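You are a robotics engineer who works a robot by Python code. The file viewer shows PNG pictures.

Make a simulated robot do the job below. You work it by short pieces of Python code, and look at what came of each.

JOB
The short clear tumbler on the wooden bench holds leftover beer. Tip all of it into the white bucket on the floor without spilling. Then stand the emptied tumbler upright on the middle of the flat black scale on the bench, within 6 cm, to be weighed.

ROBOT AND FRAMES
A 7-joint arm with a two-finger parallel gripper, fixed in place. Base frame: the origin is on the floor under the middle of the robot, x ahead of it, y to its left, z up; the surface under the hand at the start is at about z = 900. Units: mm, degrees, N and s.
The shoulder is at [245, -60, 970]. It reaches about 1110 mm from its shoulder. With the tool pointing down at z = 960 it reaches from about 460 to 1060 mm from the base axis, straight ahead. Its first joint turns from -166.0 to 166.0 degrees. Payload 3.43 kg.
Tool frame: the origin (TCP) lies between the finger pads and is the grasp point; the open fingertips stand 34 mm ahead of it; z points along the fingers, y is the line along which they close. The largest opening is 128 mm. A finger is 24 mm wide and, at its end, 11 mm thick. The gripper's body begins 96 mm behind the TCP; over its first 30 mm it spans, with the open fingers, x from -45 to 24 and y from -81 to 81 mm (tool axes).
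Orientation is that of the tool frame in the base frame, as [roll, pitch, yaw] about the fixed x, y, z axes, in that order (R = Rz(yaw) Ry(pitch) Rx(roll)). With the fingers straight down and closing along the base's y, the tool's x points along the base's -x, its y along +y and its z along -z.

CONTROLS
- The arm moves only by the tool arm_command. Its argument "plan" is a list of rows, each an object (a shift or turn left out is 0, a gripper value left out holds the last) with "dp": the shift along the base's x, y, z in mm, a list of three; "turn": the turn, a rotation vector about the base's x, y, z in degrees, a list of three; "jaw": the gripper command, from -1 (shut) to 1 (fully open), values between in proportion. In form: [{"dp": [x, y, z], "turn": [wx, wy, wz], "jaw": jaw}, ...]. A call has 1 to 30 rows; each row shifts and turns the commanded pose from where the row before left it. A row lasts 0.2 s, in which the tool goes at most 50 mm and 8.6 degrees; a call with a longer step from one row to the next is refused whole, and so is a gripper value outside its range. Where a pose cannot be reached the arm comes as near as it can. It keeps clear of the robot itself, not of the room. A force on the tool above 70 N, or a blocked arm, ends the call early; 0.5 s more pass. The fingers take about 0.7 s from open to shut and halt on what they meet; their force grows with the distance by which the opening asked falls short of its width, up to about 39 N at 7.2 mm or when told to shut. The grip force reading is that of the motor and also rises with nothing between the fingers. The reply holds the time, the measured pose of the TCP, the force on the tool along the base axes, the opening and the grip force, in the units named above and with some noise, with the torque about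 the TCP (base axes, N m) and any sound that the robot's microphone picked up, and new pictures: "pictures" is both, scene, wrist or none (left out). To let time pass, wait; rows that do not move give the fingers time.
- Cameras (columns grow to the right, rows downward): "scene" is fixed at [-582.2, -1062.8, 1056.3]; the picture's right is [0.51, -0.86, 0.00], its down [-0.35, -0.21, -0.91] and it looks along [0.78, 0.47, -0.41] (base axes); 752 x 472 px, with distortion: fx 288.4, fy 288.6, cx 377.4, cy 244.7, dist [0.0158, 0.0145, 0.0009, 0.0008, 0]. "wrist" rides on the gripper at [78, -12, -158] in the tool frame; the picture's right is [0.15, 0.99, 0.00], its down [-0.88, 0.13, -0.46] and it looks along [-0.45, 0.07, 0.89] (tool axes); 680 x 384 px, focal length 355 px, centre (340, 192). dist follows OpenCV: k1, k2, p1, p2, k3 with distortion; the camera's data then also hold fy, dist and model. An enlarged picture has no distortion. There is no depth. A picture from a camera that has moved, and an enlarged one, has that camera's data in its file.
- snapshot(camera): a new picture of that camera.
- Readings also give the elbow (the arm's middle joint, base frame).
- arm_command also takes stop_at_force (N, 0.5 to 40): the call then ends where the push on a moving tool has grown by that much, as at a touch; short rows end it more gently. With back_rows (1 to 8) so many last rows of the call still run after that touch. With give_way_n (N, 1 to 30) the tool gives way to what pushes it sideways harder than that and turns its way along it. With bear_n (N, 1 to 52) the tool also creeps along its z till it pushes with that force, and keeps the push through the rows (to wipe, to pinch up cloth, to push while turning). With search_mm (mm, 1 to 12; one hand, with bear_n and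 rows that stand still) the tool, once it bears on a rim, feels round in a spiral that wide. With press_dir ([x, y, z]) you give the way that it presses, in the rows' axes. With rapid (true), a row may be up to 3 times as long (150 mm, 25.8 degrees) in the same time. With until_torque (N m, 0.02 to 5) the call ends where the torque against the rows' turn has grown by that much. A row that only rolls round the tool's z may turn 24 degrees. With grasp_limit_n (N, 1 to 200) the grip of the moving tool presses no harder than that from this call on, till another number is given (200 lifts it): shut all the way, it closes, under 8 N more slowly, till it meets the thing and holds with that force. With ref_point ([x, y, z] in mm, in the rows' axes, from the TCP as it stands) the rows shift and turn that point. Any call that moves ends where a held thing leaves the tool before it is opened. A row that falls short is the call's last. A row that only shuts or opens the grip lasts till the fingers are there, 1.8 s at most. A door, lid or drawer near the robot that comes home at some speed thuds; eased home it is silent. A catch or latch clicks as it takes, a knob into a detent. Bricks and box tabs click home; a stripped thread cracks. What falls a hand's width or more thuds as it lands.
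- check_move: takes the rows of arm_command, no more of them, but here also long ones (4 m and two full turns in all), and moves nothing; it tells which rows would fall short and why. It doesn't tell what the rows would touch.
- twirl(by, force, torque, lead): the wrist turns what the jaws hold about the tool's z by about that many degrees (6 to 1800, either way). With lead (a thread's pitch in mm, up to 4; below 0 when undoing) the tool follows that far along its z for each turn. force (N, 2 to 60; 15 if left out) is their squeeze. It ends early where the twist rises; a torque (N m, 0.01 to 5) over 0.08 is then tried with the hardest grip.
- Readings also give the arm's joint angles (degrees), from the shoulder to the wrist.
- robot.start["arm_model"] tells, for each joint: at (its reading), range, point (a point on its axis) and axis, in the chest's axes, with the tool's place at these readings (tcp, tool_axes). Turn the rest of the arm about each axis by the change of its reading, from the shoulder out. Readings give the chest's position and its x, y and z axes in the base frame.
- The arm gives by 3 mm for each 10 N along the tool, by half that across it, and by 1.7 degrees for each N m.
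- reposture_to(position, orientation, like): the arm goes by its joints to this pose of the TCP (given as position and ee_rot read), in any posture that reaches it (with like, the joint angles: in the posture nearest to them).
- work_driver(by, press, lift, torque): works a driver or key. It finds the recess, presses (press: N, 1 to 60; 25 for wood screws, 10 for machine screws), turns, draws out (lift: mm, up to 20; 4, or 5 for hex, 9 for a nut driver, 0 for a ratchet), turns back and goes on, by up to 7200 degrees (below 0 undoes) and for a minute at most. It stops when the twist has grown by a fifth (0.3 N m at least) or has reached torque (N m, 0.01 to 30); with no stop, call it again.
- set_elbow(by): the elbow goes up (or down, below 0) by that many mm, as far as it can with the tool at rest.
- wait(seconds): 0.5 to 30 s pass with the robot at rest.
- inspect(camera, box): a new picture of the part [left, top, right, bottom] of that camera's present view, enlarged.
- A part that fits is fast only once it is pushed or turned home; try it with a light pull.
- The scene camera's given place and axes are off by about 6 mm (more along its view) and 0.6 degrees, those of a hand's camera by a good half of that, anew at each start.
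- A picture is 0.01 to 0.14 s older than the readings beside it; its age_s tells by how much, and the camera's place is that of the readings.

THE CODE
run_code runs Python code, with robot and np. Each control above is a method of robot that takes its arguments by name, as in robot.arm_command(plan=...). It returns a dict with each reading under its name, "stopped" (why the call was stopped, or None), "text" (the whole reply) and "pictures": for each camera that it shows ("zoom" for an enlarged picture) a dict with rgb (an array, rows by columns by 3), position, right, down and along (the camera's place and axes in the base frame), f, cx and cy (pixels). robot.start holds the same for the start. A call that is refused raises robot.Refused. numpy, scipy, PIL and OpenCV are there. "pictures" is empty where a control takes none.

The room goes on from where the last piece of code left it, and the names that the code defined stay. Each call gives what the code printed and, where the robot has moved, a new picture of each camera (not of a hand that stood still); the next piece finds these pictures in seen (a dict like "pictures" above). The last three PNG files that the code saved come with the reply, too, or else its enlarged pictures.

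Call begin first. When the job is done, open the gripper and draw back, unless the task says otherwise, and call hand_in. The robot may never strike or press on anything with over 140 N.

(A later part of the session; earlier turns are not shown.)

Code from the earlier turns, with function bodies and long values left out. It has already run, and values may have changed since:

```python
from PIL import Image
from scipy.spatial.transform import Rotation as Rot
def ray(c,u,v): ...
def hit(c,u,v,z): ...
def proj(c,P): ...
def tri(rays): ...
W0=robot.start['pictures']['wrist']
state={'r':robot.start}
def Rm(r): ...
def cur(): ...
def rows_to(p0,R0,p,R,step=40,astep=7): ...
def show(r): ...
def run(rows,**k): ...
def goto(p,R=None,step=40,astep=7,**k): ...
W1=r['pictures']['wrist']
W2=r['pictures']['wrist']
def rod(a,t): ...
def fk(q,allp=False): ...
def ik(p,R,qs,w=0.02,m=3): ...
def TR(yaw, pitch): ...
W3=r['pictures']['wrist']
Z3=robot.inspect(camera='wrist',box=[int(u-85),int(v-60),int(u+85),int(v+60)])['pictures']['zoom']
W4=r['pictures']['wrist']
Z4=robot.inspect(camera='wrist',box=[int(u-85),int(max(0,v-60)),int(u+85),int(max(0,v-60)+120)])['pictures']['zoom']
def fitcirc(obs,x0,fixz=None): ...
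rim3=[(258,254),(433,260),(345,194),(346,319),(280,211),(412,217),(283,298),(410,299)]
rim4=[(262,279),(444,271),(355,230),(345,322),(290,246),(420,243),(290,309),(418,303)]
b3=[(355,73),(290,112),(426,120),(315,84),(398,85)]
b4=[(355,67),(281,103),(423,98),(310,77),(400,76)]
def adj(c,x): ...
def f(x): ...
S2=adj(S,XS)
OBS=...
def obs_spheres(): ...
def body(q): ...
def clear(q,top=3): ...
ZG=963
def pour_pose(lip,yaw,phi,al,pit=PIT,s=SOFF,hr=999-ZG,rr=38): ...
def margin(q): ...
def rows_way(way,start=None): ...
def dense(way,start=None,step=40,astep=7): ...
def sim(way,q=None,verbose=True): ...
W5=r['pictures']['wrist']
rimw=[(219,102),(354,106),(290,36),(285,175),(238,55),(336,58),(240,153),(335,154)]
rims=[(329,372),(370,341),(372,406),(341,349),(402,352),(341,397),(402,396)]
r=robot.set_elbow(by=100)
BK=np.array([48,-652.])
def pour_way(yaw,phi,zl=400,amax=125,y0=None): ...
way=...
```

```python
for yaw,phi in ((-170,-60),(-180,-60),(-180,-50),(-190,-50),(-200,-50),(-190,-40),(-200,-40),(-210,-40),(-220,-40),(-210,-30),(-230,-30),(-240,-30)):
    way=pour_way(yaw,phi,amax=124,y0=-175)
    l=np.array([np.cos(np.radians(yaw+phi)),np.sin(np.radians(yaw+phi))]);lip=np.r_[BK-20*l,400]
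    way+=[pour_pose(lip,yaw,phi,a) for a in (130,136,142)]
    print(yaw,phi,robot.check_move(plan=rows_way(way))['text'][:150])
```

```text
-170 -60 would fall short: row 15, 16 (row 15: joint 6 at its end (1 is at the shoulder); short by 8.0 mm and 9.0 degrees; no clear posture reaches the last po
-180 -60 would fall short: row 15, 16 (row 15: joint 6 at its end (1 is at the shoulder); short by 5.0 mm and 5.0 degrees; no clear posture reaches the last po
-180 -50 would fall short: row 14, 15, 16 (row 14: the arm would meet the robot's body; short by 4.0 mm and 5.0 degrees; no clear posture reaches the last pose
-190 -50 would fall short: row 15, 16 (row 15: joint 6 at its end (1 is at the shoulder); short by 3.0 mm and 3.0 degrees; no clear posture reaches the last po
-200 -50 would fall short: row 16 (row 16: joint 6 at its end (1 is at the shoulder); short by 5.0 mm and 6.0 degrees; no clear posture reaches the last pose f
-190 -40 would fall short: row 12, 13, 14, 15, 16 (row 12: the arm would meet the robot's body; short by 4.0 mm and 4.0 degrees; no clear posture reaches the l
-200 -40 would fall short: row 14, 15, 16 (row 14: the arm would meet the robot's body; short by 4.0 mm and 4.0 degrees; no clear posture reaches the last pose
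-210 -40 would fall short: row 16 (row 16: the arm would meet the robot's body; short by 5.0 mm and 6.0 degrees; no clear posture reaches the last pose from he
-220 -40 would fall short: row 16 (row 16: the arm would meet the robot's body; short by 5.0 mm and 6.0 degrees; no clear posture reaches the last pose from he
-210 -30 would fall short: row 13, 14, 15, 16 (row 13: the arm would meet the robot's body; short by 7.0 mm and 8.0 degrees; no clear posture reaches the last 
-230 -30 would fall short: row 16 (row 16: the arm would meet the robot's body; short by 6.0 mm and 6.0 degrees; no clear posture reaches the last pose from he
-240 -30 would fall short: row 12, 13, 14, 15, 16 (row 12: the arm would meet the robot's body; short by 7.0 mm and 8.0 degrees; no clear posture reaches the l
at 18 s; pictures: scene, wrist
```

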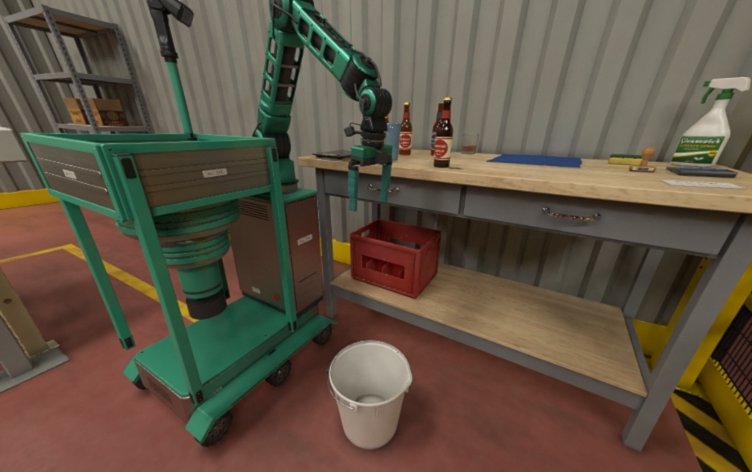

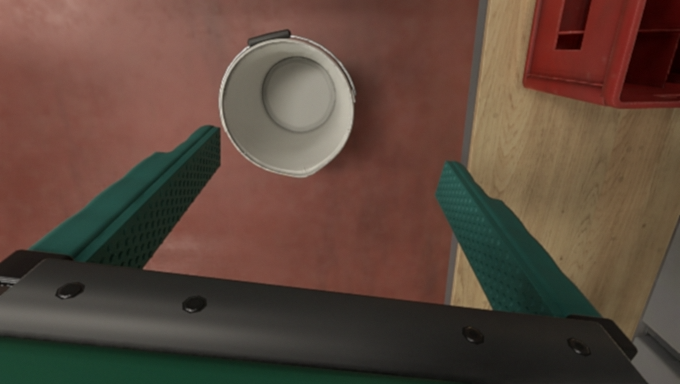

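```python
def brief(r):
    q=np.array(r['joint angles']);P=fk(q,True)[2]
    print(r['clock'],np.array(r['position']),'q',q.round(),'elbow',r['elbow'],'wrist',P[5].round(),'F',r['ft_force'],r['opening'],r['stopped'], [l for l in r['text'].split('\n') if 'reach' in l or 'sound' in l or 'heard' in l])
def go(p,R=None,step=40,astep=7,**k):
    p0,R0=cur()
    if R is None:R=R0
    r=run(rows_to(p0,R0,p,R,step,astep),**k);brief(r);return r
PY,PH=-203,-47
way=pour_way(PY,PH,amax=125,y0=-175)
for w in way[:5]:
    r=go(*w)
    if r['stopped'] or r['elbow'][0]>335:break
```

```text
21.3 [ 153.  -738.6  898.3] q [100.  25.   9. 115.  14.  -2.  12.] elbow [209.8, -288.7, 1364.1] wrist [ 213. -576. 1081.] F [-1.3, 0.6, 0.6] 128.1 None []
23.9 [  79.4 -700.6  704.8] q [ 91.  52.   7. 103.  46.   6.  60.] elbow [245.4, -443.8, 1222.2] wrist [ 241. -642.  886.] F [0.0, 0.0, -0.9] 128.1 None []
25.9 [  89.8 -694.5  418.6] q [87. 87.  6. 74. 50. 12. 74.] elbow [272.4, -516.2, 953.1] wrist [ 261. -679.  602.] F [-0.8, 0.9, -0.2] 128.1 None []
26.9 [  89.1 -709.8  415.6] q [94. 85. 12. 74. 46. 10. 86.] elbow [220.5, -517.0, 969.8] wrist [ 230. -693.  623.] F [0.1, -0.7, 0.0] 128.1 None []
28.0 [  78.1 -717.7  414.4] q [102.  84.  19.  77.  44.   2. 101.] elbow [169.3, -511.0, 978.7] wrist [ 201. -682.  629.] F [0.8, -0.8, 0.3] 128.1 None []
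at 28 s; pictures: scene, wrist
```

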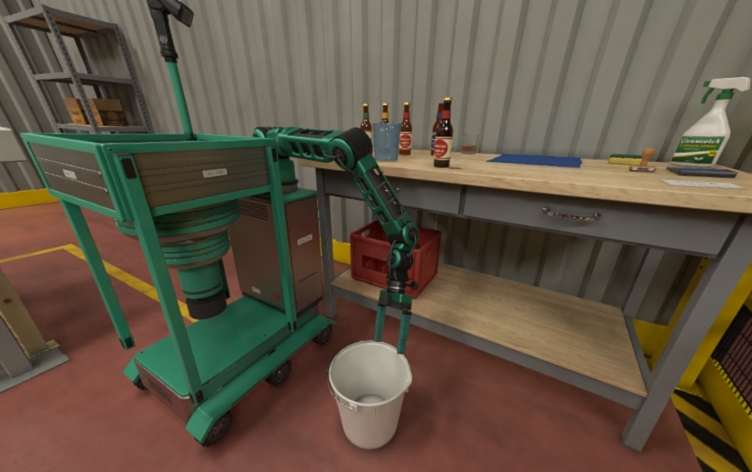

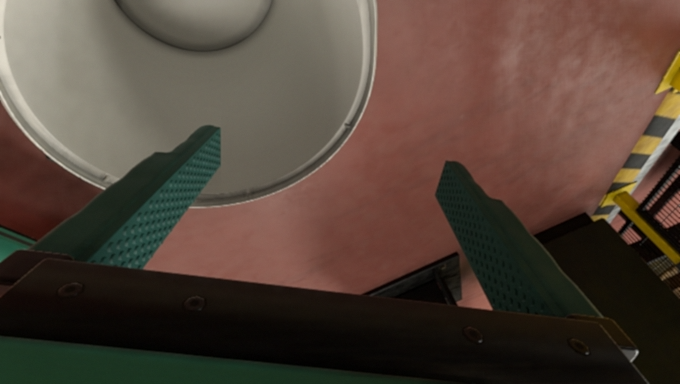

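```python
W6=seen['wrist']
rim6=[(377,20),(372,85),(350,137),(300,182),(250,202),(205,207),(100,187),(50,158),(8,112)]
rimw2=[(219,102),(354,106),(300,37),(238,55),(336,58),(240,153),(335,154)]
print(fitcirc([(W5,rimw2),(W6,rim6)],[60,-670,280,135]))
for z in (270,285,300):print(fitcirc([(W5,rimw2)],[60,-670,280,135],z)[0],fitcirc([(W6,rim6)],[60,-670,280,135],z)[0])
for w in way[5:]:
    r=go(*w)
    if r['stopped'] or r['elbow'][0]>335:break
```

```text
(array([  45.2, -649.9,  250. ,  143.8]), array([-0.2, -2.7, -0.3, -2.2,  0.6,  2.8, -2.8,  4.9, -1.8, -1.2, -0.6,
        0.1, -1.6,  0.6,  2.2,  2.3]))
[  46.8 -646.9  189.8  139.4] [  61.2 -656.2  279.8  134.8]
[  48.9 -644.6  280.   136.6] [  70.8 -660.6  280.   126.7]
[  50.9 -642.3  280.   133.8] [  80.3 -665.   245.7  118.6]
29.0 [  77.4 -714.7  410.7] q [108.  82.  20.  88.  36. -18. 108.] elbow [122.7, -500.5, 996.0] wrist [ 178. -626.  623.] F [1.3, 0.1, -0.4] 128.1 None []
29.9 [  75.  -712.3  424.9] q [111.  80.  18.  97.  27. -35. 113.] elbow [92.9, -490.2, 1006.5] wrist [ 161. -576.  618.] F [-0.3, 0.0, 0.2] 128.1 None []
31.0 [  73.8 -704.6  435. ] q [111.  82.  10. 102.  11. -54. 115.] elbow [87.7, -489.2, 998.1] wrist [ 141. -521.  593.] F [-0.3, -0.5, 0.2] 128.1 None []
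32.1 [  70.4 -693.9  443.2] q [106.  85.  -3. 104. -11. -70. 116.] elbow [113.1, -499.7, 967.1] wrist [ 126. -479.  561.] F [-0.3, 0.0, -0.4] 128.1 None []
33.0 [  66.  -688.1  447.8] q [100.  90. -12. 102. -21. -82. 122.] elbow [153.7, -507.4, 928.3] wrist [ 116. -456.  531.] F [-0.3, 0.5, 0.0] 128.1 None []
33.7 [  64.9 -680.   450.2] q [ 97.  96. -17.  99. -26. -93. 128.] elbow [178.3, -504.9, 884.6] wrist [ 110. -435.  498.] F [-0.2, -0.1, 0.4] 128.1 None []
34.5 [  61.7 -669.5  452. ] q [  96.  100.  -19.   96.  -28. -102.  133.] elbow [183.5, -500.0, 851.7] wrist [ 105. -423.  468.] F [-0.6, -0.5, 0.0] 128.1 None []
35.1 [  59.6 -666.8  451.4] q [  97.  104.  -19.   91.  -28. -107.  135.] elbow [178.5, -488.2, 826.4] wrist [ 104. -420.  440.] F [0.6, 0.7, 0.5] 128.1 None []
at 35 s; pictures: scene, wrist
```

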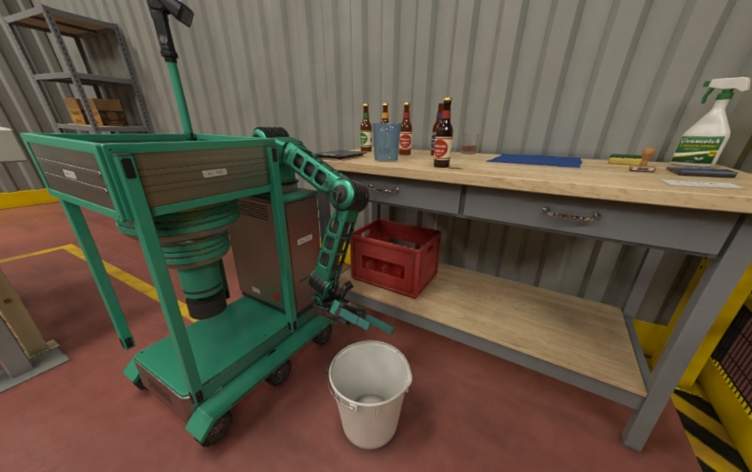

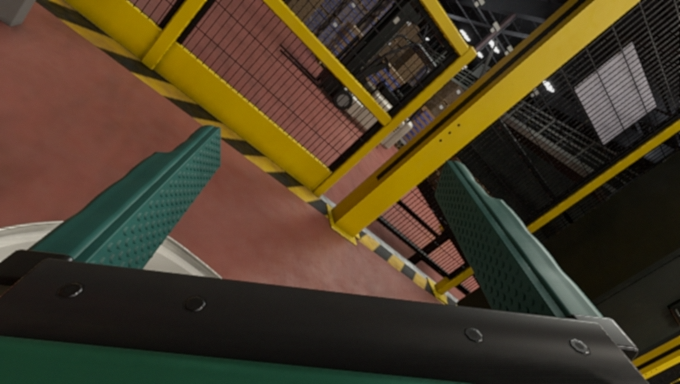

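```python
BK=np.array([50,-652.])
for w in way[-2::-1]:
    r=go(*w)
    if r['stopped'] or r['elbow'][0]>335:break
way2=[([220,-700,1150],TR(-100,55)),([380,-620,1260],TR(-70,65)),([500,-380,1260],TR(-30,85)),([520,-220,1200],TR(0,100))]
print(robot.check_move(plan=rows_way(way2))['text']);sim(way2)
```

```text
35.9 [  62.1 -672.5  450.3] q [  97.  100.  -18.   95.  -28. -101.  132.] elbow [180.7, -498.3, 852.2] wrist [ 108. -425.  466.] F [-0.6, 0.0, 0.4] 128.1 None []
36.9 [  63.  -678.8  450.4] q [ 97.  96. -18.  99. -27. -93. 128.] elbow [178.4, -505.7, 885.5] wrist [ 110. -434.  497.] F [-1.0, -0.8, -0.2] 128.1 None []
37.7 [  69.2 -684.7  446.8] q [100.  90. -13. 102. -24. -82. 120.] elbow [153.9, -507.2, 926.0] wrist [ 117. -453.  530.] F [0.4, -0.5, 0.4] 128.1 None []
38.4 [  68.6 -696.   445.2] q [107.  85.  -2. 103. -10. -71. 116.] elbow [109.2, -496.1, 969.1] wrist [ 127. -480.  560.] F [-0.5, 0.5, 1.1] 128.1 None []
39.4 [  71.1 -704.4  433.8] q [111.  81.   9. 102.  10. -53. 115.] elbow [87.4, -489.8, 997.1] wrist [ 140. -522.  595.] F [0.3, 0.9, -0.2] 128.1 None []
40.6 [  78.2 -709.6  424.4] q [108.  80.  14.  97.  25. -35. 117.] elbow [112.4, -497.3, 1010.2] wrist [ 164. -572.  614.] F [-0.2, 0.1, 0.5] 128.1 None []
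41.5 [  76.  -718.1  409.8] q [104.  81.  14.  88.  32. -15. 112.] elbow [143.6, -503.6, 1002.9] wrist [ 177. -629.  623.] F [-0.2, -0.3, -0.2] 128.1 None []
42.6 [  77.6 -716.2  414.2] q [ 98.  83.  12.  78.  39.   4. 105.] elbow [188.5, -514.5, 986.5] wrist [ 201. -681.  631.] F [0.0, -0.1, -0.6] 128.1 None []
43.9 [  87.9 -708.7  415. ] q [91. 84.  7. 75. 41. 12. 90.] elbow [240.3, -516.5, 973.4] wrist [ 230. -692.  622.] F [0.2, 0.1, 0.2] 128.1 None []
45.0 [  90.7 -695.1  423.3] q [84. 86.  2. 75. 45. 14. 77.] elbow [290.0, -515.3, 957.1] wrist [ 263. -679.  606.] F [0.9, -0.6, 0.9] 128.1 None []
46.9 [  81.3 -697.6  699.7] q [ 86.  52.   0. 104.  41.   7.  63.] elbow [273.1, -440.5, 1223.8] wrist [ 244. -639.  884.] F [0.5, -0.3, 0.1] 128.1 None []
49.1 [ 151.4 -739.8  900.6] q [ 93.  25.  -1. 115.  10.  -1.  13.] elbow [229.3, -289.8, 1365.0] wrist [ 210. -580. 1083.] F [0.2, -0.5, 0.5] 128.1 None []
every row is in reach
   [92.  7.  1. 97.  6. 41.  4.] 0 [ 263. -157. 1413.] [ 245. -558. 1356.] [(198, 'front', 'finger'), (285, 'jug', 'cam')]
   [ 91.   4.   8.  82. -16.  69.   3.] 0 [ 271. -129. 1418.] [ 344. -520. 1487.] [(131, 'front', 'finger'), (211, 'jug', 'finger')]
   [ 33.  -8. -20.  91.  -8.  92. -15.] 0 [ 237.  -57. 1423.] [ 481. -369. 1510.] [(172, 'jug', 'finger'), (230, 'yellow', 'finger')]
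   [ 50. -13.  12. 104. -26.  97. -13.] 0 [ 230.   -2. 1419.] [ 564. -220. 1447.] [(139, 'jug', 'finger'), (229, 'yellow', 'finger')]
at 49 s; pictures: scene, wrist
```

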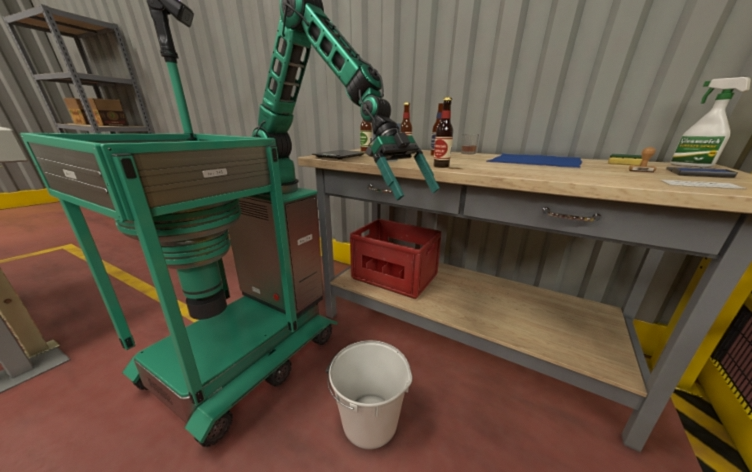

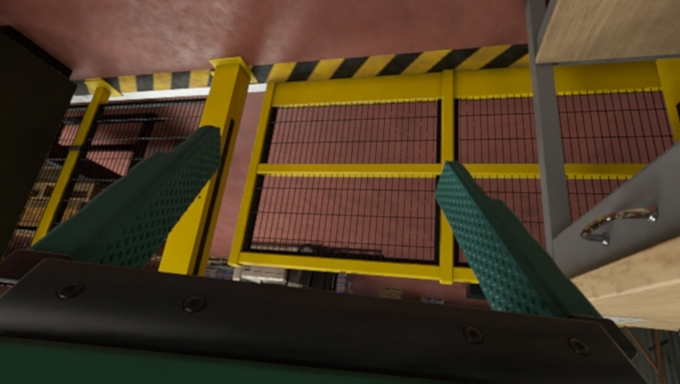

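```python
go(*way2[0]);go(*way2[1])
r=go([490,-540,1260],TR(-40,95),pictures='wrist');W7=r['pictures']['wrist'];Image.fromarray(W7['rgb']).save('w7.png')
r=go([510,-380,1260],TR(-20,100),pictures='wrist');W8=r['pictures']['wrist'];Image.fromarray(W8['rgb']).save('w8.png')
r=go([510,-220,1180],TR(0,105),pictures='wrist');W9=r['pictures']['wrist']
```

```text
50.9 [ 215.1 -702.2 1148.3] q [90.  7. -2. 97.  4. 41.  4.] elbow [244.3, -161.0, 1416.0] wrist [ 241. -560. 1354.] F [0.3, -1.1, 0.0] 128.1 None []
53.1 [ 383.7 -618.7 1260.6] q [ 85.   4.   3.  82. -16.  69.   4.] elbow [253.4, -129.4, 1420.3] wrist [ 349. -519. 1487.] F [0.4, 0.6, -0.1] 128.1 None []
55.5 [ 490.9 -540.1 1260.4] q [ 67.  16.   2.  63.  -7. 106. -18.] elbow [310.4, -208.6, 1396.5] wrist [ 509. -555. 1510.] F [0.0, -0.2, -0.3] 128.1 None []
56.9 [ 506.2 -380.8 1261.5] q [ 54.   0.   1.  82. -18. 106. -15.] elbow [268.1, -94.6, 1426.8] wrist [ 548. -394. 1508.] F [0.2, 0.3, -0.1] 128.1 None []
58.5 [ 511.7 -219.5 1181.5] q [ 57. -10.  15. 104. -53.  99.  11.] elbow [232.9, -21.9, 1427.2] wrist [ 577. -219. 1422.] F [-1.0, -0.1, -0.7] 128.1 None []
at 58 s; pictures: scene, wrist, w7.png, w8.png
```

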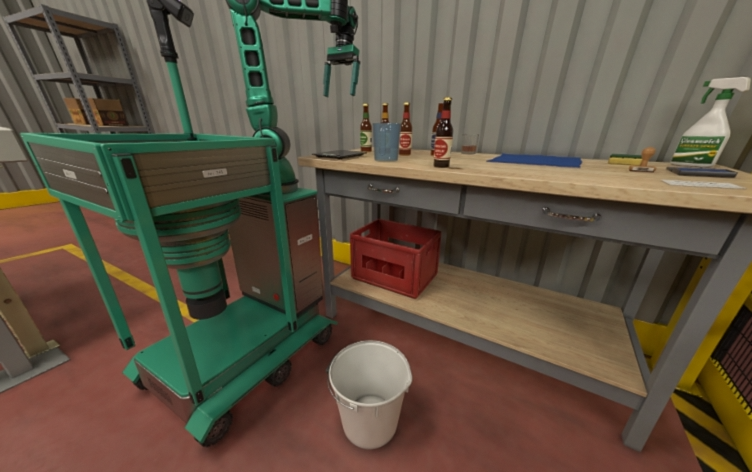

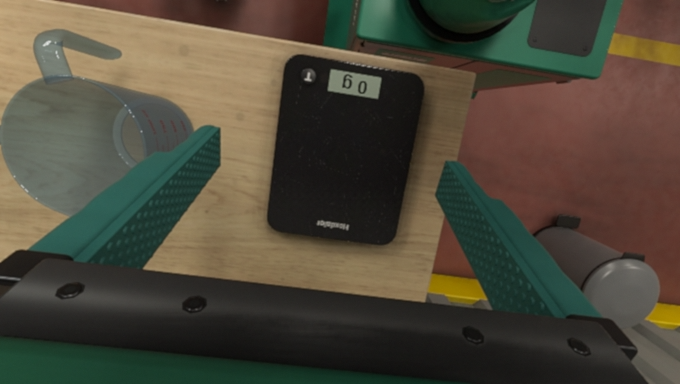

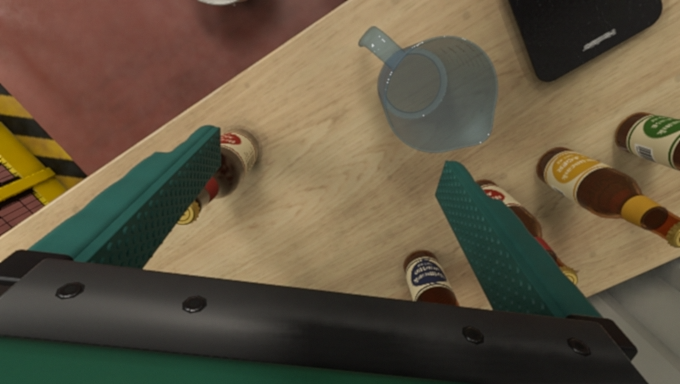

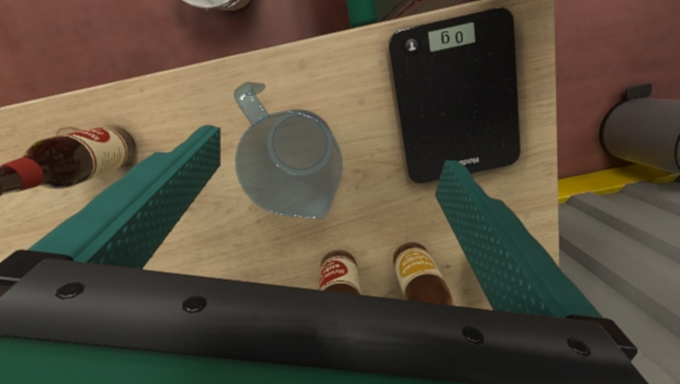

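```python
print('button',tri([ray(W9,309,76),ray(W8,411,45)]))
print('logo',tri([ray(W9,333,225),ray(W7,600,40),ray(W0,252,72),ray(W1,431,93),ray(W2,552,110)]))
cs=[hit(W9,u,v,920) for u,v in((286,53),(425,74),(396,246),(266,232))];print(cs,np.mean(cs,0))
print('jug rim',fitcirc([(W8,[(236,165),(342,165),(289,110),(255,201),(252,123)]),(W7,[(377,90),(497,90),(440,37),(400,139)])],[535,-437,1045,62]))
print('front cap',hit(W7,189,213,1130),'base',hit(W7,236,150,902))
print('bench edge',[hit(W9,*p,902) for p in((100,9),(474,74))],hit(W8,0,108,902))
SC=np.r_[np.mean(cs,0)[:2],920]
for yaw in (-120,-100,-90,-75,-60,-45,-30,0,30,60,90):
    R=TR(yaw,47);p=SC+[0,0,57]-12*R.apply([0,0,1])
    q,e=ik(p,R,np.array([20,0,0,130,0,0,0.]));P=fk(q,True)[2];print(yaw,q.round(),round(e),round(margin(q).min()),P[3].round(),P[5].round(),clear(q,2))
```

```text
button (array([ 434.8, -259.5,  916.3]), [1.4352976487130364, 1.4352976487131879])
logo (array([ 613.1, -204.7,  917.5]), [1.3672209374114328, 2.3625835124420633, 1.4673574511173997, 2.6934567363233826, 1.5248592943892174])
[array([ 415.6, -288.7,  920. ]), array([ 414. , -125.4,  920. ]), array([ 629.1, -121. ,  920. ]), array([ 632.6, -289.1,  920. ])] [ 522.8 -206.1  920. ]
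jug rim (array([ 534.4, -440.5, 1033.8,   61.2]), array([-0.8, -1.2, -0.9, -0.4, -0.7,  4.9,  2.7, -1.5, -2. ]))
front cap [ 482.9 -696.4 1130. ] base [ 477.5 -711.3  902. ]
bench edge [array([ 397.9, -505.9,  902. ]), array([402.3, -60.8, 902. ])] [ 393.1 -843.3  902. ]
-120 [ -1.   5.  14. 135.  64.  56.  85.] 0 12 [ 342.  -48. 1416.] [ 612.  -51. 1169.] [(99, 'green', 'palm'), (116, 'jug', 'finger')]
-100 [  3.  -3.  23. 143.  58.  47.  78.] 0 4 [ 281.  -44. 1423.] [ 554.  -29. 1169.] [(128, 'green', 'finger'), (141, 'jug', 'finger')]
-90 [ 83. -44.  62. 144.   1.  42.  67.] 10 3 [ 265.  245. 1307.] [ 535.  -28. 1176.] [(128, 'green', 'finger'), (144, 'yellow', 'finger')]
-75 [ 77. -41.  55. 144.   1.  39.  53.] 35 3 [ 236.  223. 1325.] [ 519.  -38. 1196.] [(117, 'green', 'finger'), (143, 'jug', 'finger')]
-60 [ 68. -36.  44. 144.   1.  37.  38.] 57 3 [ 198.  179. 1352.] [ 498.  -61. 1219.] [(114, 'green', 'finger'), (122, 'jug', 'finger')]
-45 [ 52. -31.  26. 144.   1.  36.  21.] 72 3 [ 152.  113. 1376.] [ 470. -101. 1240.] [(98, 'jug', 'finger'), (122, 'green', 'finger')]
-30 [ 29. -29.   1. 144.   0.  35.   1.] 77 3 [ 104.   32. 1386.] [ 438. -154. 1249.] [(76, 'jug', 'finger'), (141, 'green', 'finger')]
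0 [ -9. -36. -43. 144.  -1.  37. -36.] 59 3 [  27. -125. 1355.] [ 388. -256. 1222.] [(56, 'jug', 'finger'), (173, 'yellow', 'finger')]
30 [-25. -44. -62. 144.  -1.  41. -65.] 13 3 [   3. -221. 1308.] [ 378. -309. 1178.] [(47, 'jug', 'palm'), (154, 'yellow', 'finger')]
60 [ 52.   5. -23. 135. -66.  55. -84.] 0 12 [ 300. -129. 1416.] [ 433. -361. 1169.] [(23, 'jug', 'cam'), (145, 'green', 'finger')]
90 [ 53.  13. -12. 124. -72.  69. -92.] 0 12 [ 346. -178. 1399.] [ 523. -385. 1169.] [(-18, 'jug', 'cam'), (124, 'yellow', 'palm')]
at 58 s; pictures: none, as the robot has not moved
```

```python
OBS['front']=(482,-700,1134,'b');OBS['jug']=(534,-440,1045,'j');ON,OS=obs_spheres()
SC=np.array([522,-205,917.])
for yaw in (-125,-135,-145,-160):
    R=TR(yaw,47);p=SC+[0,0,57]-12*R.apply([0,0,1])
    q,e=ik(p,R,np.array([0,0,0,130,60,50,80.]));P=fk(q,True)[2];print(yaw,q.round(),round(e),round(margin(q).min()),P[3].round(),P[5].round(),clear(q,2))
GY=-3;RG=TR(GY,47);zt=RG.apply([0,0,1]);GC=np.array([980,-671,ZG]);GP=GC-12*zt;print(GP)
way3=[([560,-400,1260],TR(-15,75)),([720,-620,1250],TR(-10,55)),([830,-680,1170],RG),(GP-100*zt+[0,0,30],RG),(GP-60*zt+[0,0,10],RG),(GP-30*zt,RG),(GP,RG)]
print(robot.check_move(plan=rows_way(way3))['text']);sim(way3)
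go(*way3[0]);go(*way3[1])
```

```text
-125 [ -7.   6.   6. 133.  64.  59.  87.] 0 14 [ 354.  -44. 1413.] [ 625.  -58. 1166.] [(91, 'green', 'palm'), (112, 'jug', 'finger')]
-135 [ -5.   9.   4. 129.  65.  63.  90.] 0 18 [ 377.  -46. 1408.] [ 649.  -78. 1166.] [(79, 'green', 'palm'), (101, 'jug', 'finger')]
-145 [ -3.  12.   2. 126.  67.  68.  93.] 0 17 [ 397.  -50. 1402.] [ 669. -102. 1166.] [(75, 'green', 'palm'), (93, 'jug', 'finger')]
-160 [  0.  15.  -0. 121.  68.  75.  97.] 0 16 [ 422.  -60. 1394.] [ 691. -144. 1166.] [(38, 'green', 'wrist'), (86, 'jug', 'finger')]
[ 971.8 -670.6  971.8]
every row is in reach
   [ 76.   3.  10.  79. -80.  78.  29.] 0 [ 288. -120. 1418.] [ 497. -383. 1502.] [(180, 'jug', 'finger'), (191, 'yellow', 'finger')]
   [ 74.  35.  18.  42. -63.  71.  14.] 0 [ 358. -335. 1317.] [ 578. -595. 1456.] [(105, 'porter', 'finger'), (142, 'amber', 'finger')]
   [ 67.  52.  22.  26. -52.  68.  -1.] 0 [ 425. -406. 1214.] [ 659. -671. 1353.] [(41, 'porter', 'finger'), (102, 'jug', 'upper')]
   [ 59.  52.   7.  37. -48.  51.  -4.] 0 [ 467. -388. 1208.] [ 733. -658. 1259.] [(11, 'porter', 'palm'), (89, 'jug', 'upper')]
   [ 56.  55.   4.  37. -46.  47.  -6.] 0 [ 487. -389. 1187.] [ 760. -660. 1209.] [(0, 'porter', 'palm'), (68, 'jug', 'upper')]
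   [ 55.  59.   4.  36. -44.  46.  -7.] 0 [ 502. -393. 1164.] [ 780. -661. 1177.] [(14, 'porter', 'palm'), (45, 'jug', 'upper')]
   [ 54.  63.   5.  31. -42.  47.  -8.] 0 [ 516. -398. 1136.] [ 801. -662. 1155.] [(17, 'jug', 'upper'), (22, 'porter', 'palm')]
60.8 [ 562.6 -400.8 1255.3] q [ 63.   3.  -4.  80. -80.  77.  28.] elbow [272.1, -118.7, 1421.1] wrist [ 501. -385. 1497.] F [0.4, 0.1, -0.2] 128.1 None []
63.4 [ 717.5 -620.9 1252. ] q [ 74.  36.  18.  40. -65.  72.  16.] elbow [339.7, -342.4, 1319.3] wrist [ 578. -596. 1457.] F [0.3, -0.4, -0.5] 128.1 None []
at 63 s; pictures: scene, wrist
```

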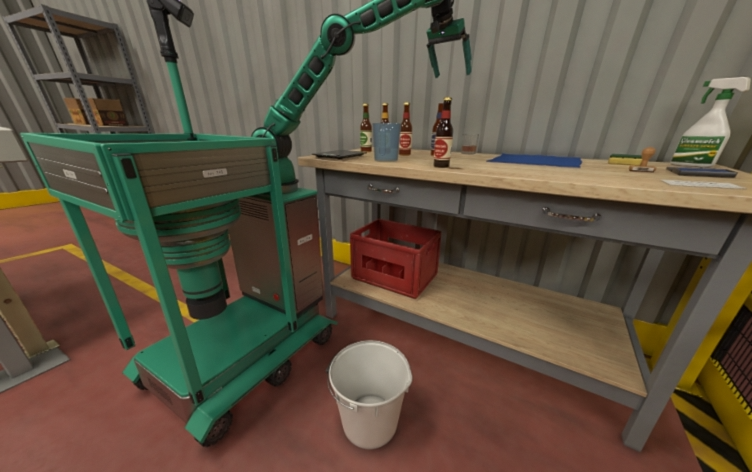

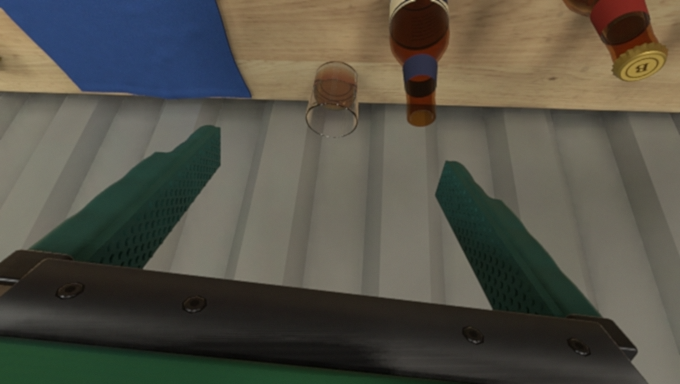

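```python
print('porter check',tri([ray(W2,295,263),ray(W3,445,124),ray(W4,607,179),ray(seen['wrist'],422,120)]))
for GY,pit in ((-3,47),(-4,47),(-3,45),(-4,49)):
    RG=TR(GY,pit);zt=RG.apply([0,0,1]);GP=GC-12*zt
    way3=[([800,-720,1210],TR(-5,40)),([900,-710,1150],TR(GY,42)),(GP+[-15,-20,125],TR(GY,44)),(GP+[-5,-5,80],RG),(GP+[0,0,55],RG),(GP+[0,0,28],RG),(GP,RG)]
    print(GY,pit,robot.check_move(plan=rows_way(way3))['text']);sim(way3)
```

```text
porter check (array([ 810.7, -566.4, 1130. ]), [2.8999566391902762, 0.6497277378995638, 1.590644272948765, 1.8438943904245275])
-3 47 would fall short: row 2, 3 (row 2: the arm is stretched; short by 6.0 mm and 0.0 degrees; another posture of the arm reaches the last pose)
   [ 72.  54.  32.  21. -46.  70.  -6.] 0 [ 404. -424. 1202.] [ 608. -703. 1371.] [(88, 'porter', 'finger'), (100, 'jug', 'upper')]
   [ 60.  61.  35.  13. -17.  74. -31.] 0 [ 488. -409. 1152.] [ 713. -700. 1318.] [(34, 'jug', 'upper'), (84, 'porter', 'finger')]
   [ 54.  65.  33.  11.  -5.  72. -40.] 1 [ 530. -392. 1126.] [ 776. -681. 1271.] [(10, 'jug', 'upper'), (61, 'porter', 'palm')]
   [ 56.  60.  31.  28.  -6.  62. -39.] 0 [ 508. -391. 1160.] [ 796. -667. 1235.] [(39, 'porter', 'palm'), (41, 'jug', 'upper')]
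   [ 57.  59.  31.  34.  -6.  57. -39.] 0 [ 501. -392. 1167.] [ 801. -662. 1210.] [(32, 'porter', 'palm'), (48, 'jug', 'upper')]
   [ 58.  59.  31.  39.  -7.  53. -39.] 0 [ 495. -396. 1168.] [ 801. -662. 1183.] [(32, 'porter', 'palm'), (50, 'jug', 'upper')]
   [ 59.  59.  30.  42.  -8.  50. -40.] 0 [ 491. -400. 1165.] [ 801. -662. 1155.] [(22, 'porter', 'palm'), (47, 'jug', 'upper')]
-4 47 would fall short: row 3 (row 3: the arm is stretched; short by 38.0 mm and 1.0 degrees; another posture of the arm reaches the last pose)
   [ 72.  54.  32.  21. -46.  70.  -6.] 0 [ 404. -424. 1202.] [ 608. -703. 1371.] [(88, 'porter', 'finger'), (100, 'jug', 'upper')]
   [ 61.  61.  33.  14. -22.  73. -26.] 0 [ 485. -410. 1153.] [ 714. -697. 1318.] [(35, 'jug', 'upper'), (85, 'porter', 'finger')]
   [ 55.  64.  30.  12. -13.  70. -32.] 0 [ 526. -395. 1127.] [ 777. -678. 1271.] [(9, 'jug', 'upper'), (62, 'porter', 'palm')]
   [ 56.  60.  26.  28. -15.  61. -30.] 0 [ 507. -391. 1160.] [ 796. -664. 1235.] [(39, 'porter', 'palm'), (41, 'jug', 'upper')]
   [ 56.  59.  25.  34. -15.  56. -30.] 0 [ 502. -390. 1168.] [ 801. -659. 1210.] [(33, 'porter', 'palm'), (49, 'jug', 'upper')]
   [ 57.  58.  24.  38. -16.  52. -30.] 0 [ 498. -392. 1170.] [ 801. -659. 1183.] [(32, 'porter', 'palm'), (51, 'jug', 'upper')]
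   [ 57.  58.  23.  42. -16.  48. -31.] 0 [ 496. -395. 1168.] [ 801. -659. 1155.] [(23, 'porter', 'palm'), (50, 'jug', 'upper')]
-3 45 would fall short: row 2, 3 (row 2: the arm is stretched; short by 6.0 mm and 0.0 degrees; another posture of the arm reaches the last pose)
   [ 72.  54.  32.  21. -46.  70.  -6.] 0 [ 404. -424. 1202.] [ 608. -703. 1371.] [(88, 'porter', 'finger'), (100, 'jug', 'upper')]
   [ 60.  61.  35.  13. -17.  74. -31.] 0 [ 488. -409. 1152.] [ 713. -700. 1318.] [(34, 'jug', 'upper'), (84, 'porter', 'finger')]
   [ 54.  65.  33.  11.  -6.  72. -39.] 0 [ 530. -392. 1126.] [ 776. -681. 1271.] [(10, 'jug', 'upper'), (61, 'porter', 'palm')]
   [ 58.  58.  32.  33.  -8.  58. -38.] 0 [ 494. -394. 1171.] [ 789. -666. 1229.] [(34, 'porter', 'palm'), (53, 'jug', 'upper')]
   [ 59.  58.  32.  38.  -8.  54. -38.] 0 [ 490. -395. 1175.] [ 794. -661. 1204.] [(29, 'porter', 'palm'), (57, 'jug', 'upper')]
   [ 60.  58.  31.  42.  -9.  50. -39.] 0 [ 485. -399. 1174.] [ 794. -661. 1177.] [(28, 'porter', 'palm'), (55, 'jug', 'upper')]
   [ 60.  59.  31.  45.  -9.  47. -39.] 0 [ 483. -403. 1170.] [ 794. -661. 1149.] [(18, 'porter', 'palm'), (52, 'jug', 'upper')]
-4 49 would fall short: row 3 (row 3: the arm is stretched; short by 49.0 mm and 1.0 degrees; another posture of the arm reaches the last pose)
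   [ 72.  54.  32.  21. -46.  70.  -6.] 0 [ 404. -424. 1202.] [ 608. -703. 1371.] [(88, 'porter', 'finger'), (100, 'jug', 'upper')]
   [ 61.  61.  33.  14. -22.  73. -26.] 0 [ 485. -410. 1153.] [ 714. -697. 1318.] [(35, 'jug', 'upper'), (85, 'porter', 'finger')]
   [ 54.  64.  31.  12. -12.  71. -33.] 0 [ 527. -394. 1127.] [ 777. -678. 1271.] [(10, 'jug', 'upper'), (62, 'porter', 'palm')]
   [ 54.  62.  26.  21. -13.  67. -30.] 0 [ 524. -389. 1141.] [ 803. -664. 1242.] [(24, 'jug', 'upper'), (44, 'porter', 'palm')]
   [ 55.  60.  24.  29. -15.  60. -30.] 0 [ 514. -389. 1156.] [ 808. -659. 1217.] [(37, 'porter', 'palm'), (38, 'jug', 'upper')]
   [ 56.  59.  23.  35. -15.  56. -30.] 0 [ 507. -391. 1161.] [ 808. -659. 1189.] [(36, 'porter', 'palm'), (42, 'jug', 'upper')]
   [ 56.  59.  22.  39. -16.  52. -30.] 0 [ 504. -393. 1161.] [ 808. -659. 1161.] [(27, 'porter', 'wrist'), (42, 'jug', 'upper')]
at 63 s; pictures: scene, wrist
```

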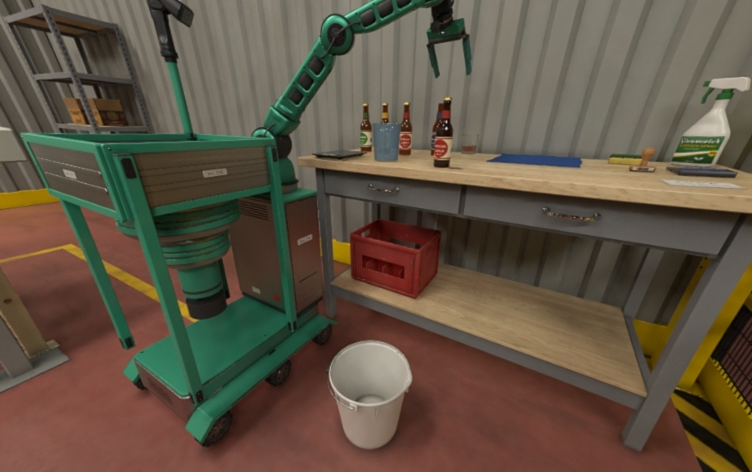

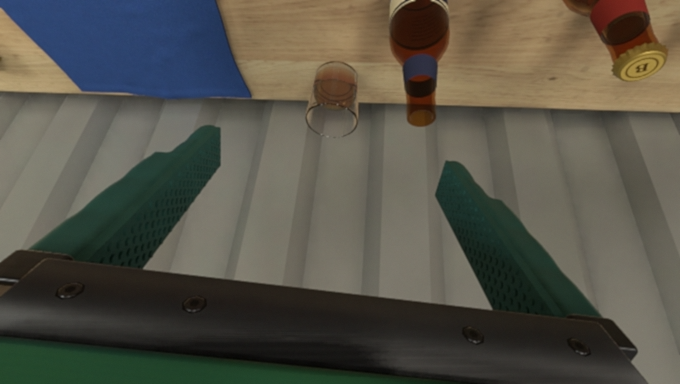

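```python
GY=-4;RG=TR(GY,47);zt=RG.apply([0,0,1]);GP=GC-12*zt
way3=[([740,-700,1200],TR(-10,47)),([800,-735,1140],TR(-12,47)),([870,-730,1080],TR(-12,47)),([925,-705,1055],TR(-9,47)),([955,-682,1040],TR(-6,47)),(GP+[-5,-3,45],RG),(GP+[0,0,22],RG),(GP,RG)]
def fine(way,start=None,n=3):
    p0,R0=cur() if start is None else start;out=[]
    for p,R in way:
        p=np.array(p,float);rv=(R*R0.inv()).as_rotvec()
        for t in np.arange(1,n+1)/n:out.append((p0+(p-p0)*t,Rot.from_rotvec(rv*t)*R0))
        p0,R0=p,R
    return out
print(robot.check_move(plan=rows_way(way3))['text']);sim(fine(way3,n=2))
print();sim(way3,q=np.array([74,45,40,40,-20,70,-30.]))
```

```text
every row is in reach
   [ 73.  39.  13.  39. -65.  64.  13.] 0 [ 365. -362. 1293.] [ 573. -633. 1421.] [(82, 'porter', 'finger'), (159, 'front', 'cam')]
   [ 73.  44.  12.  36. -63.  59.   9.] 0 [ 370. -387. 1266.] [ 571. -670. 1384.] [(74, 'porter', 'finger'), (121, 'front', 'cam')]
   [ 70.  48.  10.  32. -60.  58.   8.] 0 [ 392. -400. 1241.] [ 602. -685. 1354.] [(64, 'porter', 'finger'), (115, 'front', 'cam')]
   [ 68.  52.  11.  28. -55.  59.   5.] 0 [ 414. -414. 1210.] [ 633. -699. 1324.] [(73, 'porter', 'finger'), (103, 'jug', 'upper')]
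   [ 64.  54.   7.  27. -53.  56.   5.] 0 [ 437. -413. 1195.] [ 668. -697. 1294.] [(66, 'porter', 'finger'), (83, 'jug', 'upper')]
   [ 61.  57.   5.  26. -50.  54.   4.] 0 [ 460. -414. 1174.] [ 703. -694. 1264.] [(53, 'porter', 'palm'), (59, 'jug', 'upper')]
   [ 59.  59.   7.  24. -48.  55.   2.] 0 [ 477. -412. 1160.] [ 729. -686. 1251.] [(41, 'porter', 'palm'), (42, 'jug', 'upper')]
   [ 57.  62.   9.  21. -44.  57.  -1.] 0 [ 494. -410. 1143.] [ 756. -678. 1239.] [(25, 'jug', 'upper'), (35, 'porter', 'palm')]
   [ 56.  63.  10.  20. -43.  58.  -2.] 0 [ 503. -407. 1136.] [ 770. -671. 1231.] [(19, 'jug', 'upper'), (30, 'porter', 'palm')]
   [ 55.  64.  11.  20. -42.  58.  -3.] 0 [ 512. -404. 1129.] [ 785. -664. 1224.] [(11, 'jug', 'upper'), (29, 'porter', 'palm')]
   [ 55.  64.  10.  20. -43.  57.  -3.] 0 [ 515. -404. 1124.] [ 790. -663. 1212.] [(6, 'jug', 'upper'), (27, 'porter', 'palm')]
   [ 54.  65.  10.  20. -44.  56.  -4.] 0 [ 519. -404. 1118.] [ 796. -662. 1200.] [(1, 'jug', 'upper'), (29, 'porter', 'palm')]
   [ 54.  65.   7.  21. -45.  53.  -2.] 0 [ 519. -403. 1119.] [ 799. -660. 1189.] [(1, 'jug', 'upper'), (30, 'porter', 'palm')]
   [ 53.  65.   4.  23. -47.  51.  -1.] 0 [ 521. -402. 1120.] [ 801. -659. 1177.] [(3, 'jug', 'upper'), (32, 'porter', 'palm')]
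   [ 53.  64.   2.  25. -48.  48.  -1.] 0 [ 521. -400. 1123.] [ 801. -659. 1166.] [(5, 'jug', 'upper'), (28, 'porter', 'palm')]
   [ 52.  64.  -1.  27. -49.  45.  -0.] 0 [ 522. -399. 1126.] [ 801. -659. 1155.] [(8, 'jug', 'upper'), (23, 'porter', 'palm')]

   [ 83.  38.  37.  53. -20.  62. -28.] 0 [ 328. -360. 1303.] [ 571. -670. 1384.] [(74, 'porter', 'finger'), (121, 'front', 'cam')]
   [ 74.  46.  31.  46. -15.  60. -30.] 0 [ 382. -390. 1258.] [ 633. -699. 1324.] [(73, 'porter', 'finger'), (122, 'front', 'cam')]
   [ 66.  51.  28.  43. -12.  55. -31.] 0 [ 431. -397. 1223.] [ 703. -694. 1264.] [(53, 'porter', 'palm'), (108, 'jug', 'upper')]
   [ 61.  55.  27.  38. -11.  56. -31.] 0 [ 470. -395. 1195.] [ 756. -678. 1239.] [(35, 'porter', 'palm'), (77, 'jug', 'upper')]
   [ 58.  57.  27.  36. -11.  56. -32.] 0 [ 489. -391. 1182.] [ 785. -664. 1224.] [(29, 'porter', 'palm'), (64, 'jug', 'upper')]
   [ 58.  58.  27.  37. -12.  54. -33.] 0 [ 495. -393. 1173.] [ 796. -662. 1200.] [(29, 'porter', 'palm'), (54, 'jug', 'upper')]
   [ 58.  58.  26.  40. -12.  51. -34.] 0 [ 495. -394. 1171.] [ 801. -659. 1177.] [(32, 'porter', 'palm'), (53, 'jug', 'upper')]
   [ 58.  58.  26.  43. -13.  48. -34.] 0 [ 494. -396. 1169.] [ 801. -659. 1155.] [(23, 'porter', 'palm'), (51, 'jug', 'upper')]
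at 63 s; pictures: scene, wrist
```

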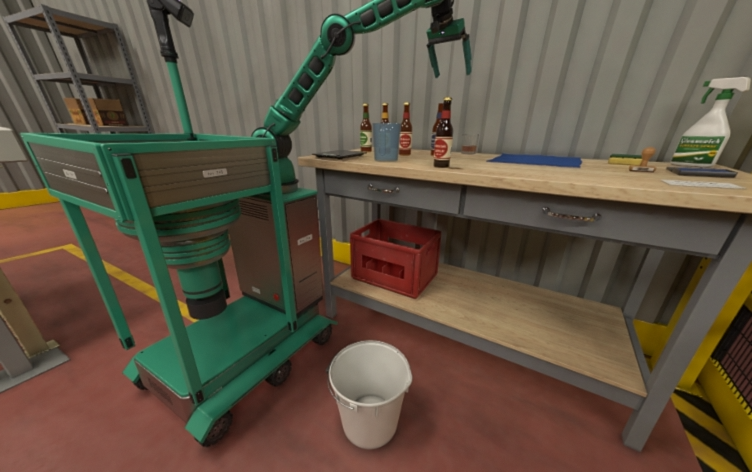

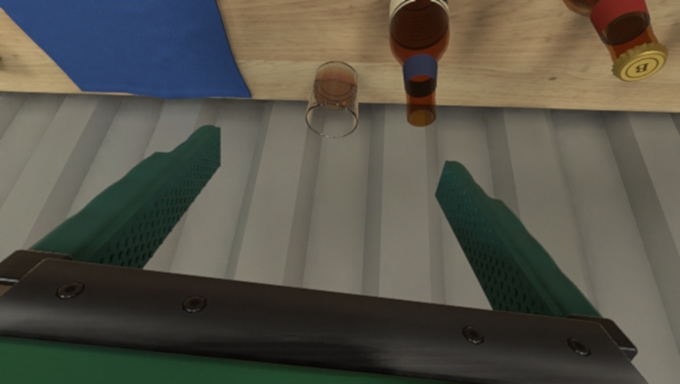

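```python
def gc(*w,**k):
    r=go(*w,**k);print('     clear',clear(np.array(r['joint angles'])));return r
gc(*way3[0]);gc(*way3[1],step=25)
r=robot.set_elbow(by=80);state['r']=r;brief(r);print(clear(np.array(r['joint angles'])))
gc(*way3[2],step=20)
```

```text
64.5 [ 740.3 -699.5 1198.3] q [ 73.  44.  12.  36. -63.  59.  10.] elbow [354.3, -389.6, 1271.6] wrist [ 573. -671. 1381.] F [0.5, 0.0, 0.5] 128.1 None []
     clear [(72, 'porter', 'finger'), (120, 'front', 'cam'), (163, 'jug', 'upper')]
66.5 [ 798.7 -733.9 1142. ] q [ 68.  52.   9.  28. -56.  58.   6.] elbow [399.9, -413.3, 1220.2] wrist [ 633. -696. 1325.] F [-0.1, 0.1, 0.7] 128.1 None []
     clear [(72, 'porter', 'finger'), (105, 'jug', 'upper'), (114, 'front', 'fore')]
67.6 [ 798.9 -734.  1141.8] q [ 71.  46.  22.  43. -30.  59. -18.] elbow [374.4, -392.2, 1258.1] wrist [ 634. -697. 1324.] F [0.0, -0.1, -0.6] 128.1 None ['out of reach, approached as far as the arm can: row 1']
[(71, 'porter', 'finger'), (123, 'front', 'cam'), (147, 'jug', 'upper')]
69.1 [ 871.2 -728.6 1080.9] q [ 64.  52.  19.  40. -26.  54. -19.] elbow [424.0, -396.4, 1222.1] wrist [ 706. -692. 1264.] F [0.2, 0.3, 1.0] 128.1 None []
     clear [(52, 'porter', 'palm'), (100, 'jug', 'upper'), (123, 'front', 'fore')]
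at 69 s; pictures: scene, wrist
```

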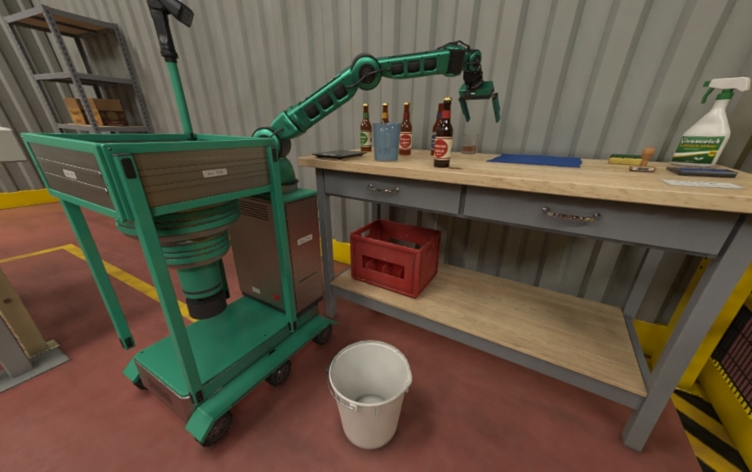

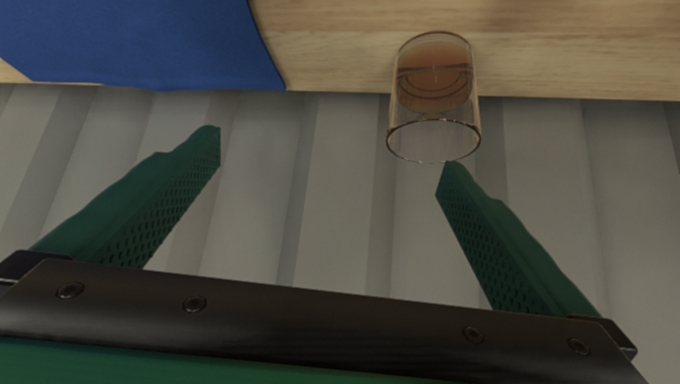

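```python
W10=seen['wrist']
rim10=[(386,141),(481,137),(434,119),(430,163),(400,126),(467,124),(400,156),(467,155)]
print(fitcirc([(Z3,rim3),(Z4,rim4),(W10,rim10)],[985,-675,1000,40]))
print(fitcirc([(W10,rim10)],[985,-675,1000,40],999))
b10=[(434,31),(398,52),(471,49),(410,38),(458,36)]
print(fitcirc([(Z3,b3),(Z4,b4),(W10,b10)],[985,-675,900,35]))
gc(*way3[3],step=15)
r=robot.set_elbow(by=15);state['r']=r;brief(r);print(clear(np.array(r['joint angles'])))
gc(*way3[4],step=12)
Z=robot.inspect(camera='scene',box=[340,40,520,170])
```

```text
(array([ 984. , -670.4,  994.4,   38.7]), array([ 0.6,  0. ,  0.9,  0.2,  1.1,  1.4,  0.9, -1.5,  1.4, -0.5, -3.3,
        3.7, -1.8, -3.1,  1.5,  0.6, -0.6,  1.5,  1.2, -1.9,  0.8,  2. ,
       -4. , -1.2]))
(array([ 973.2, -670.6, -558. ,   37. ]), array([ 0.7,  0.2, -0.5,  0.8,  0.3,  0.1, -1.2, -0.4]))
(array([ 980.9, -671. ,  908.6,   34. ]), array([ 0.2, -0. ,  0.6, -0.5,  0.4, -1.2,  0.4, -1.3,  0. , -1.9,  1.4,
       -0.9,  1. ,  1.2,  0.7]))
70.4 [ 925.6 -705.5 1054. ] q [ 59.  56.  19.  35. -24.  55. -20.] elbow [460.7, -395.7, 1193.6] wrist [ 757. -678. 1237.] F [1.0, -0.5, -0.7] 128.1 None []
     clear [(34, 'porter', 'palm'), (68, 'jug', 'upper'), (140, 'amber', 'fore')]
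71.0 [ 925.2 -705.5 1054.3] q [ 60.  56.  20.  36. -22.  55. -22.] elbow [460.6, -397.1, 1193.3] wrist [ 757. -678. 1236.] F [0.3, 0.2, 0.8] 128.1 None []
[(34, 'porter', 'palm'), (70, 'jug', 'upper'), (140, 'amber', 'fore')]
72.1 [ 954.3 -683.9 1039.8] q [ 57.  58.  24.  33. -17.  57. -27.] elbow [477.6, -395.5, 1180.0] wrist [ 787. -667. 1223.] F [-0.1, -1.0, 0.1] 128.1 None []
     clear [(31, 'porter', 'palm'), (53, 'jug', 'upper'), (110, 'amber', 'fore')]
at 72 s; pictures: scene, wrist, 116_zoom.png
```

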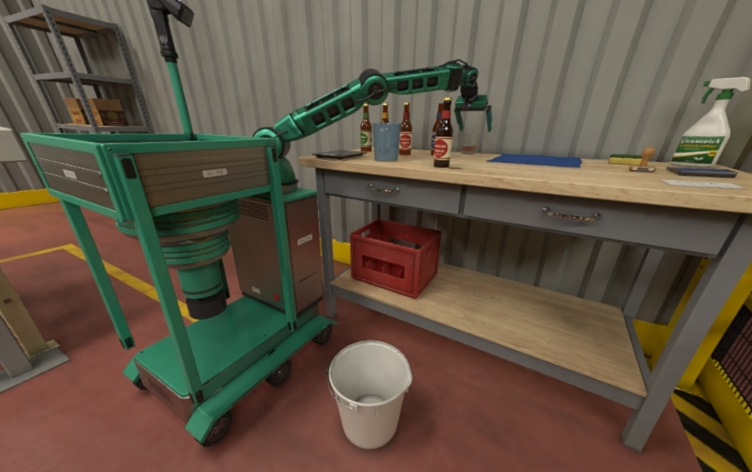

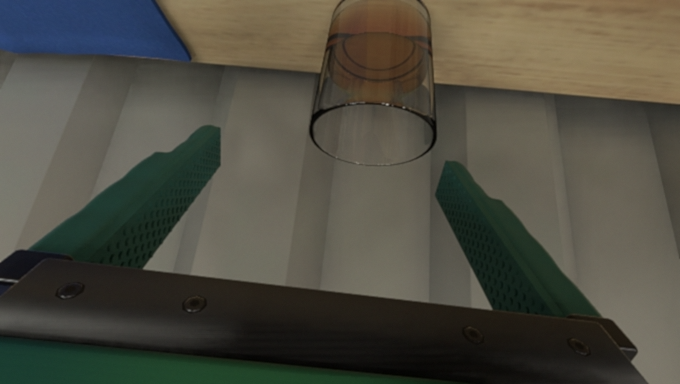

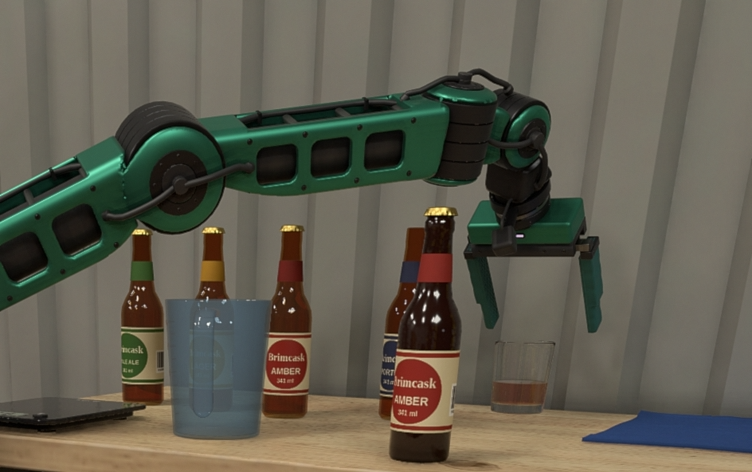

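```python
W11=seen['wrist']
rim11=[(309,130),(437,135),(372,102),(375,165),(330,109),(418,113),(330,155),(418,157)]
print(fitcirc([(Z3,rim3),(Z4,rim4),(W10,rim10),(W11,rim11)],[985,-675,1000,40]))
print(fitcirc([(W10,rim10),(W11,rim11)],[985,-675,1000,40]))
for z in (993,996,999):print(fitcirc([(W11,rim11)],[985,-675,1000,40],z)[0])
gc(*way3[5],step=8,stop_at_force=6)
gc(*way3[6],step=8,stop_at_force=6)
```

```text
(array([ 983.2, -670.5,  995.3,   38.5]), array([ 0.5,  0.3,  1.1,  0.1,  1.2,  1.7,  0.8, -1.3,  1.5, -0.5, -2.6,
        3.1, -1.2, -2.7,  1.2,  0.1, -0.4,  1.6,  2.1, -2.8,  1.4,  2.6,
       -4.6, -1.7,  0.1,  0.1, -1.8,  1.4, -1.6, -1.2,  1. ,  0.5]))
(array([ 985.1, -669.7,  993.8,   38.7]), array([ 0.1,  1.1,  1.4, -1.8,  1.3,  1.9, -3.5, -1.5,  1. , -0.3, -2.1,
        2.4, -1.4, -1.9,  2.4,  0.8]))
[ 988.9 -670.2 1000.    39.3]
[ 983.5 -670.4 1000.1   38.2]
[ 978.1 -670.7 5674.1   37.1]
73.7 [ 967.5 -674.  1014.8] q [ 57.  59.  23.  34. -18.  55. -28.] elbow [484.1, -393.6, 1173.3] wrist [ 799. -663. 1199.] F [0.2, -0.3, -0.2] 128.1 None []
     clear [(31, 'porter', 'palm'), (45, 'jug', 'upper'), (97, 'amber', 'fore')]
74.9 [ 970.6 -670.2  994.1] q [ 57.  58.  22.  39. -19.  51. -28.] elbow [483.7, -390.9, 1174.8] wrist [ 802. -658. 1176.] F [-0.7, -0.4, 1.0] 128.1 None []
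     clear [(32, 'porter', 'palm'), (50, 'jug', 'upper'), (93, 'amber', 'fore')]
at 75 s; pictures: scene, wrist
```

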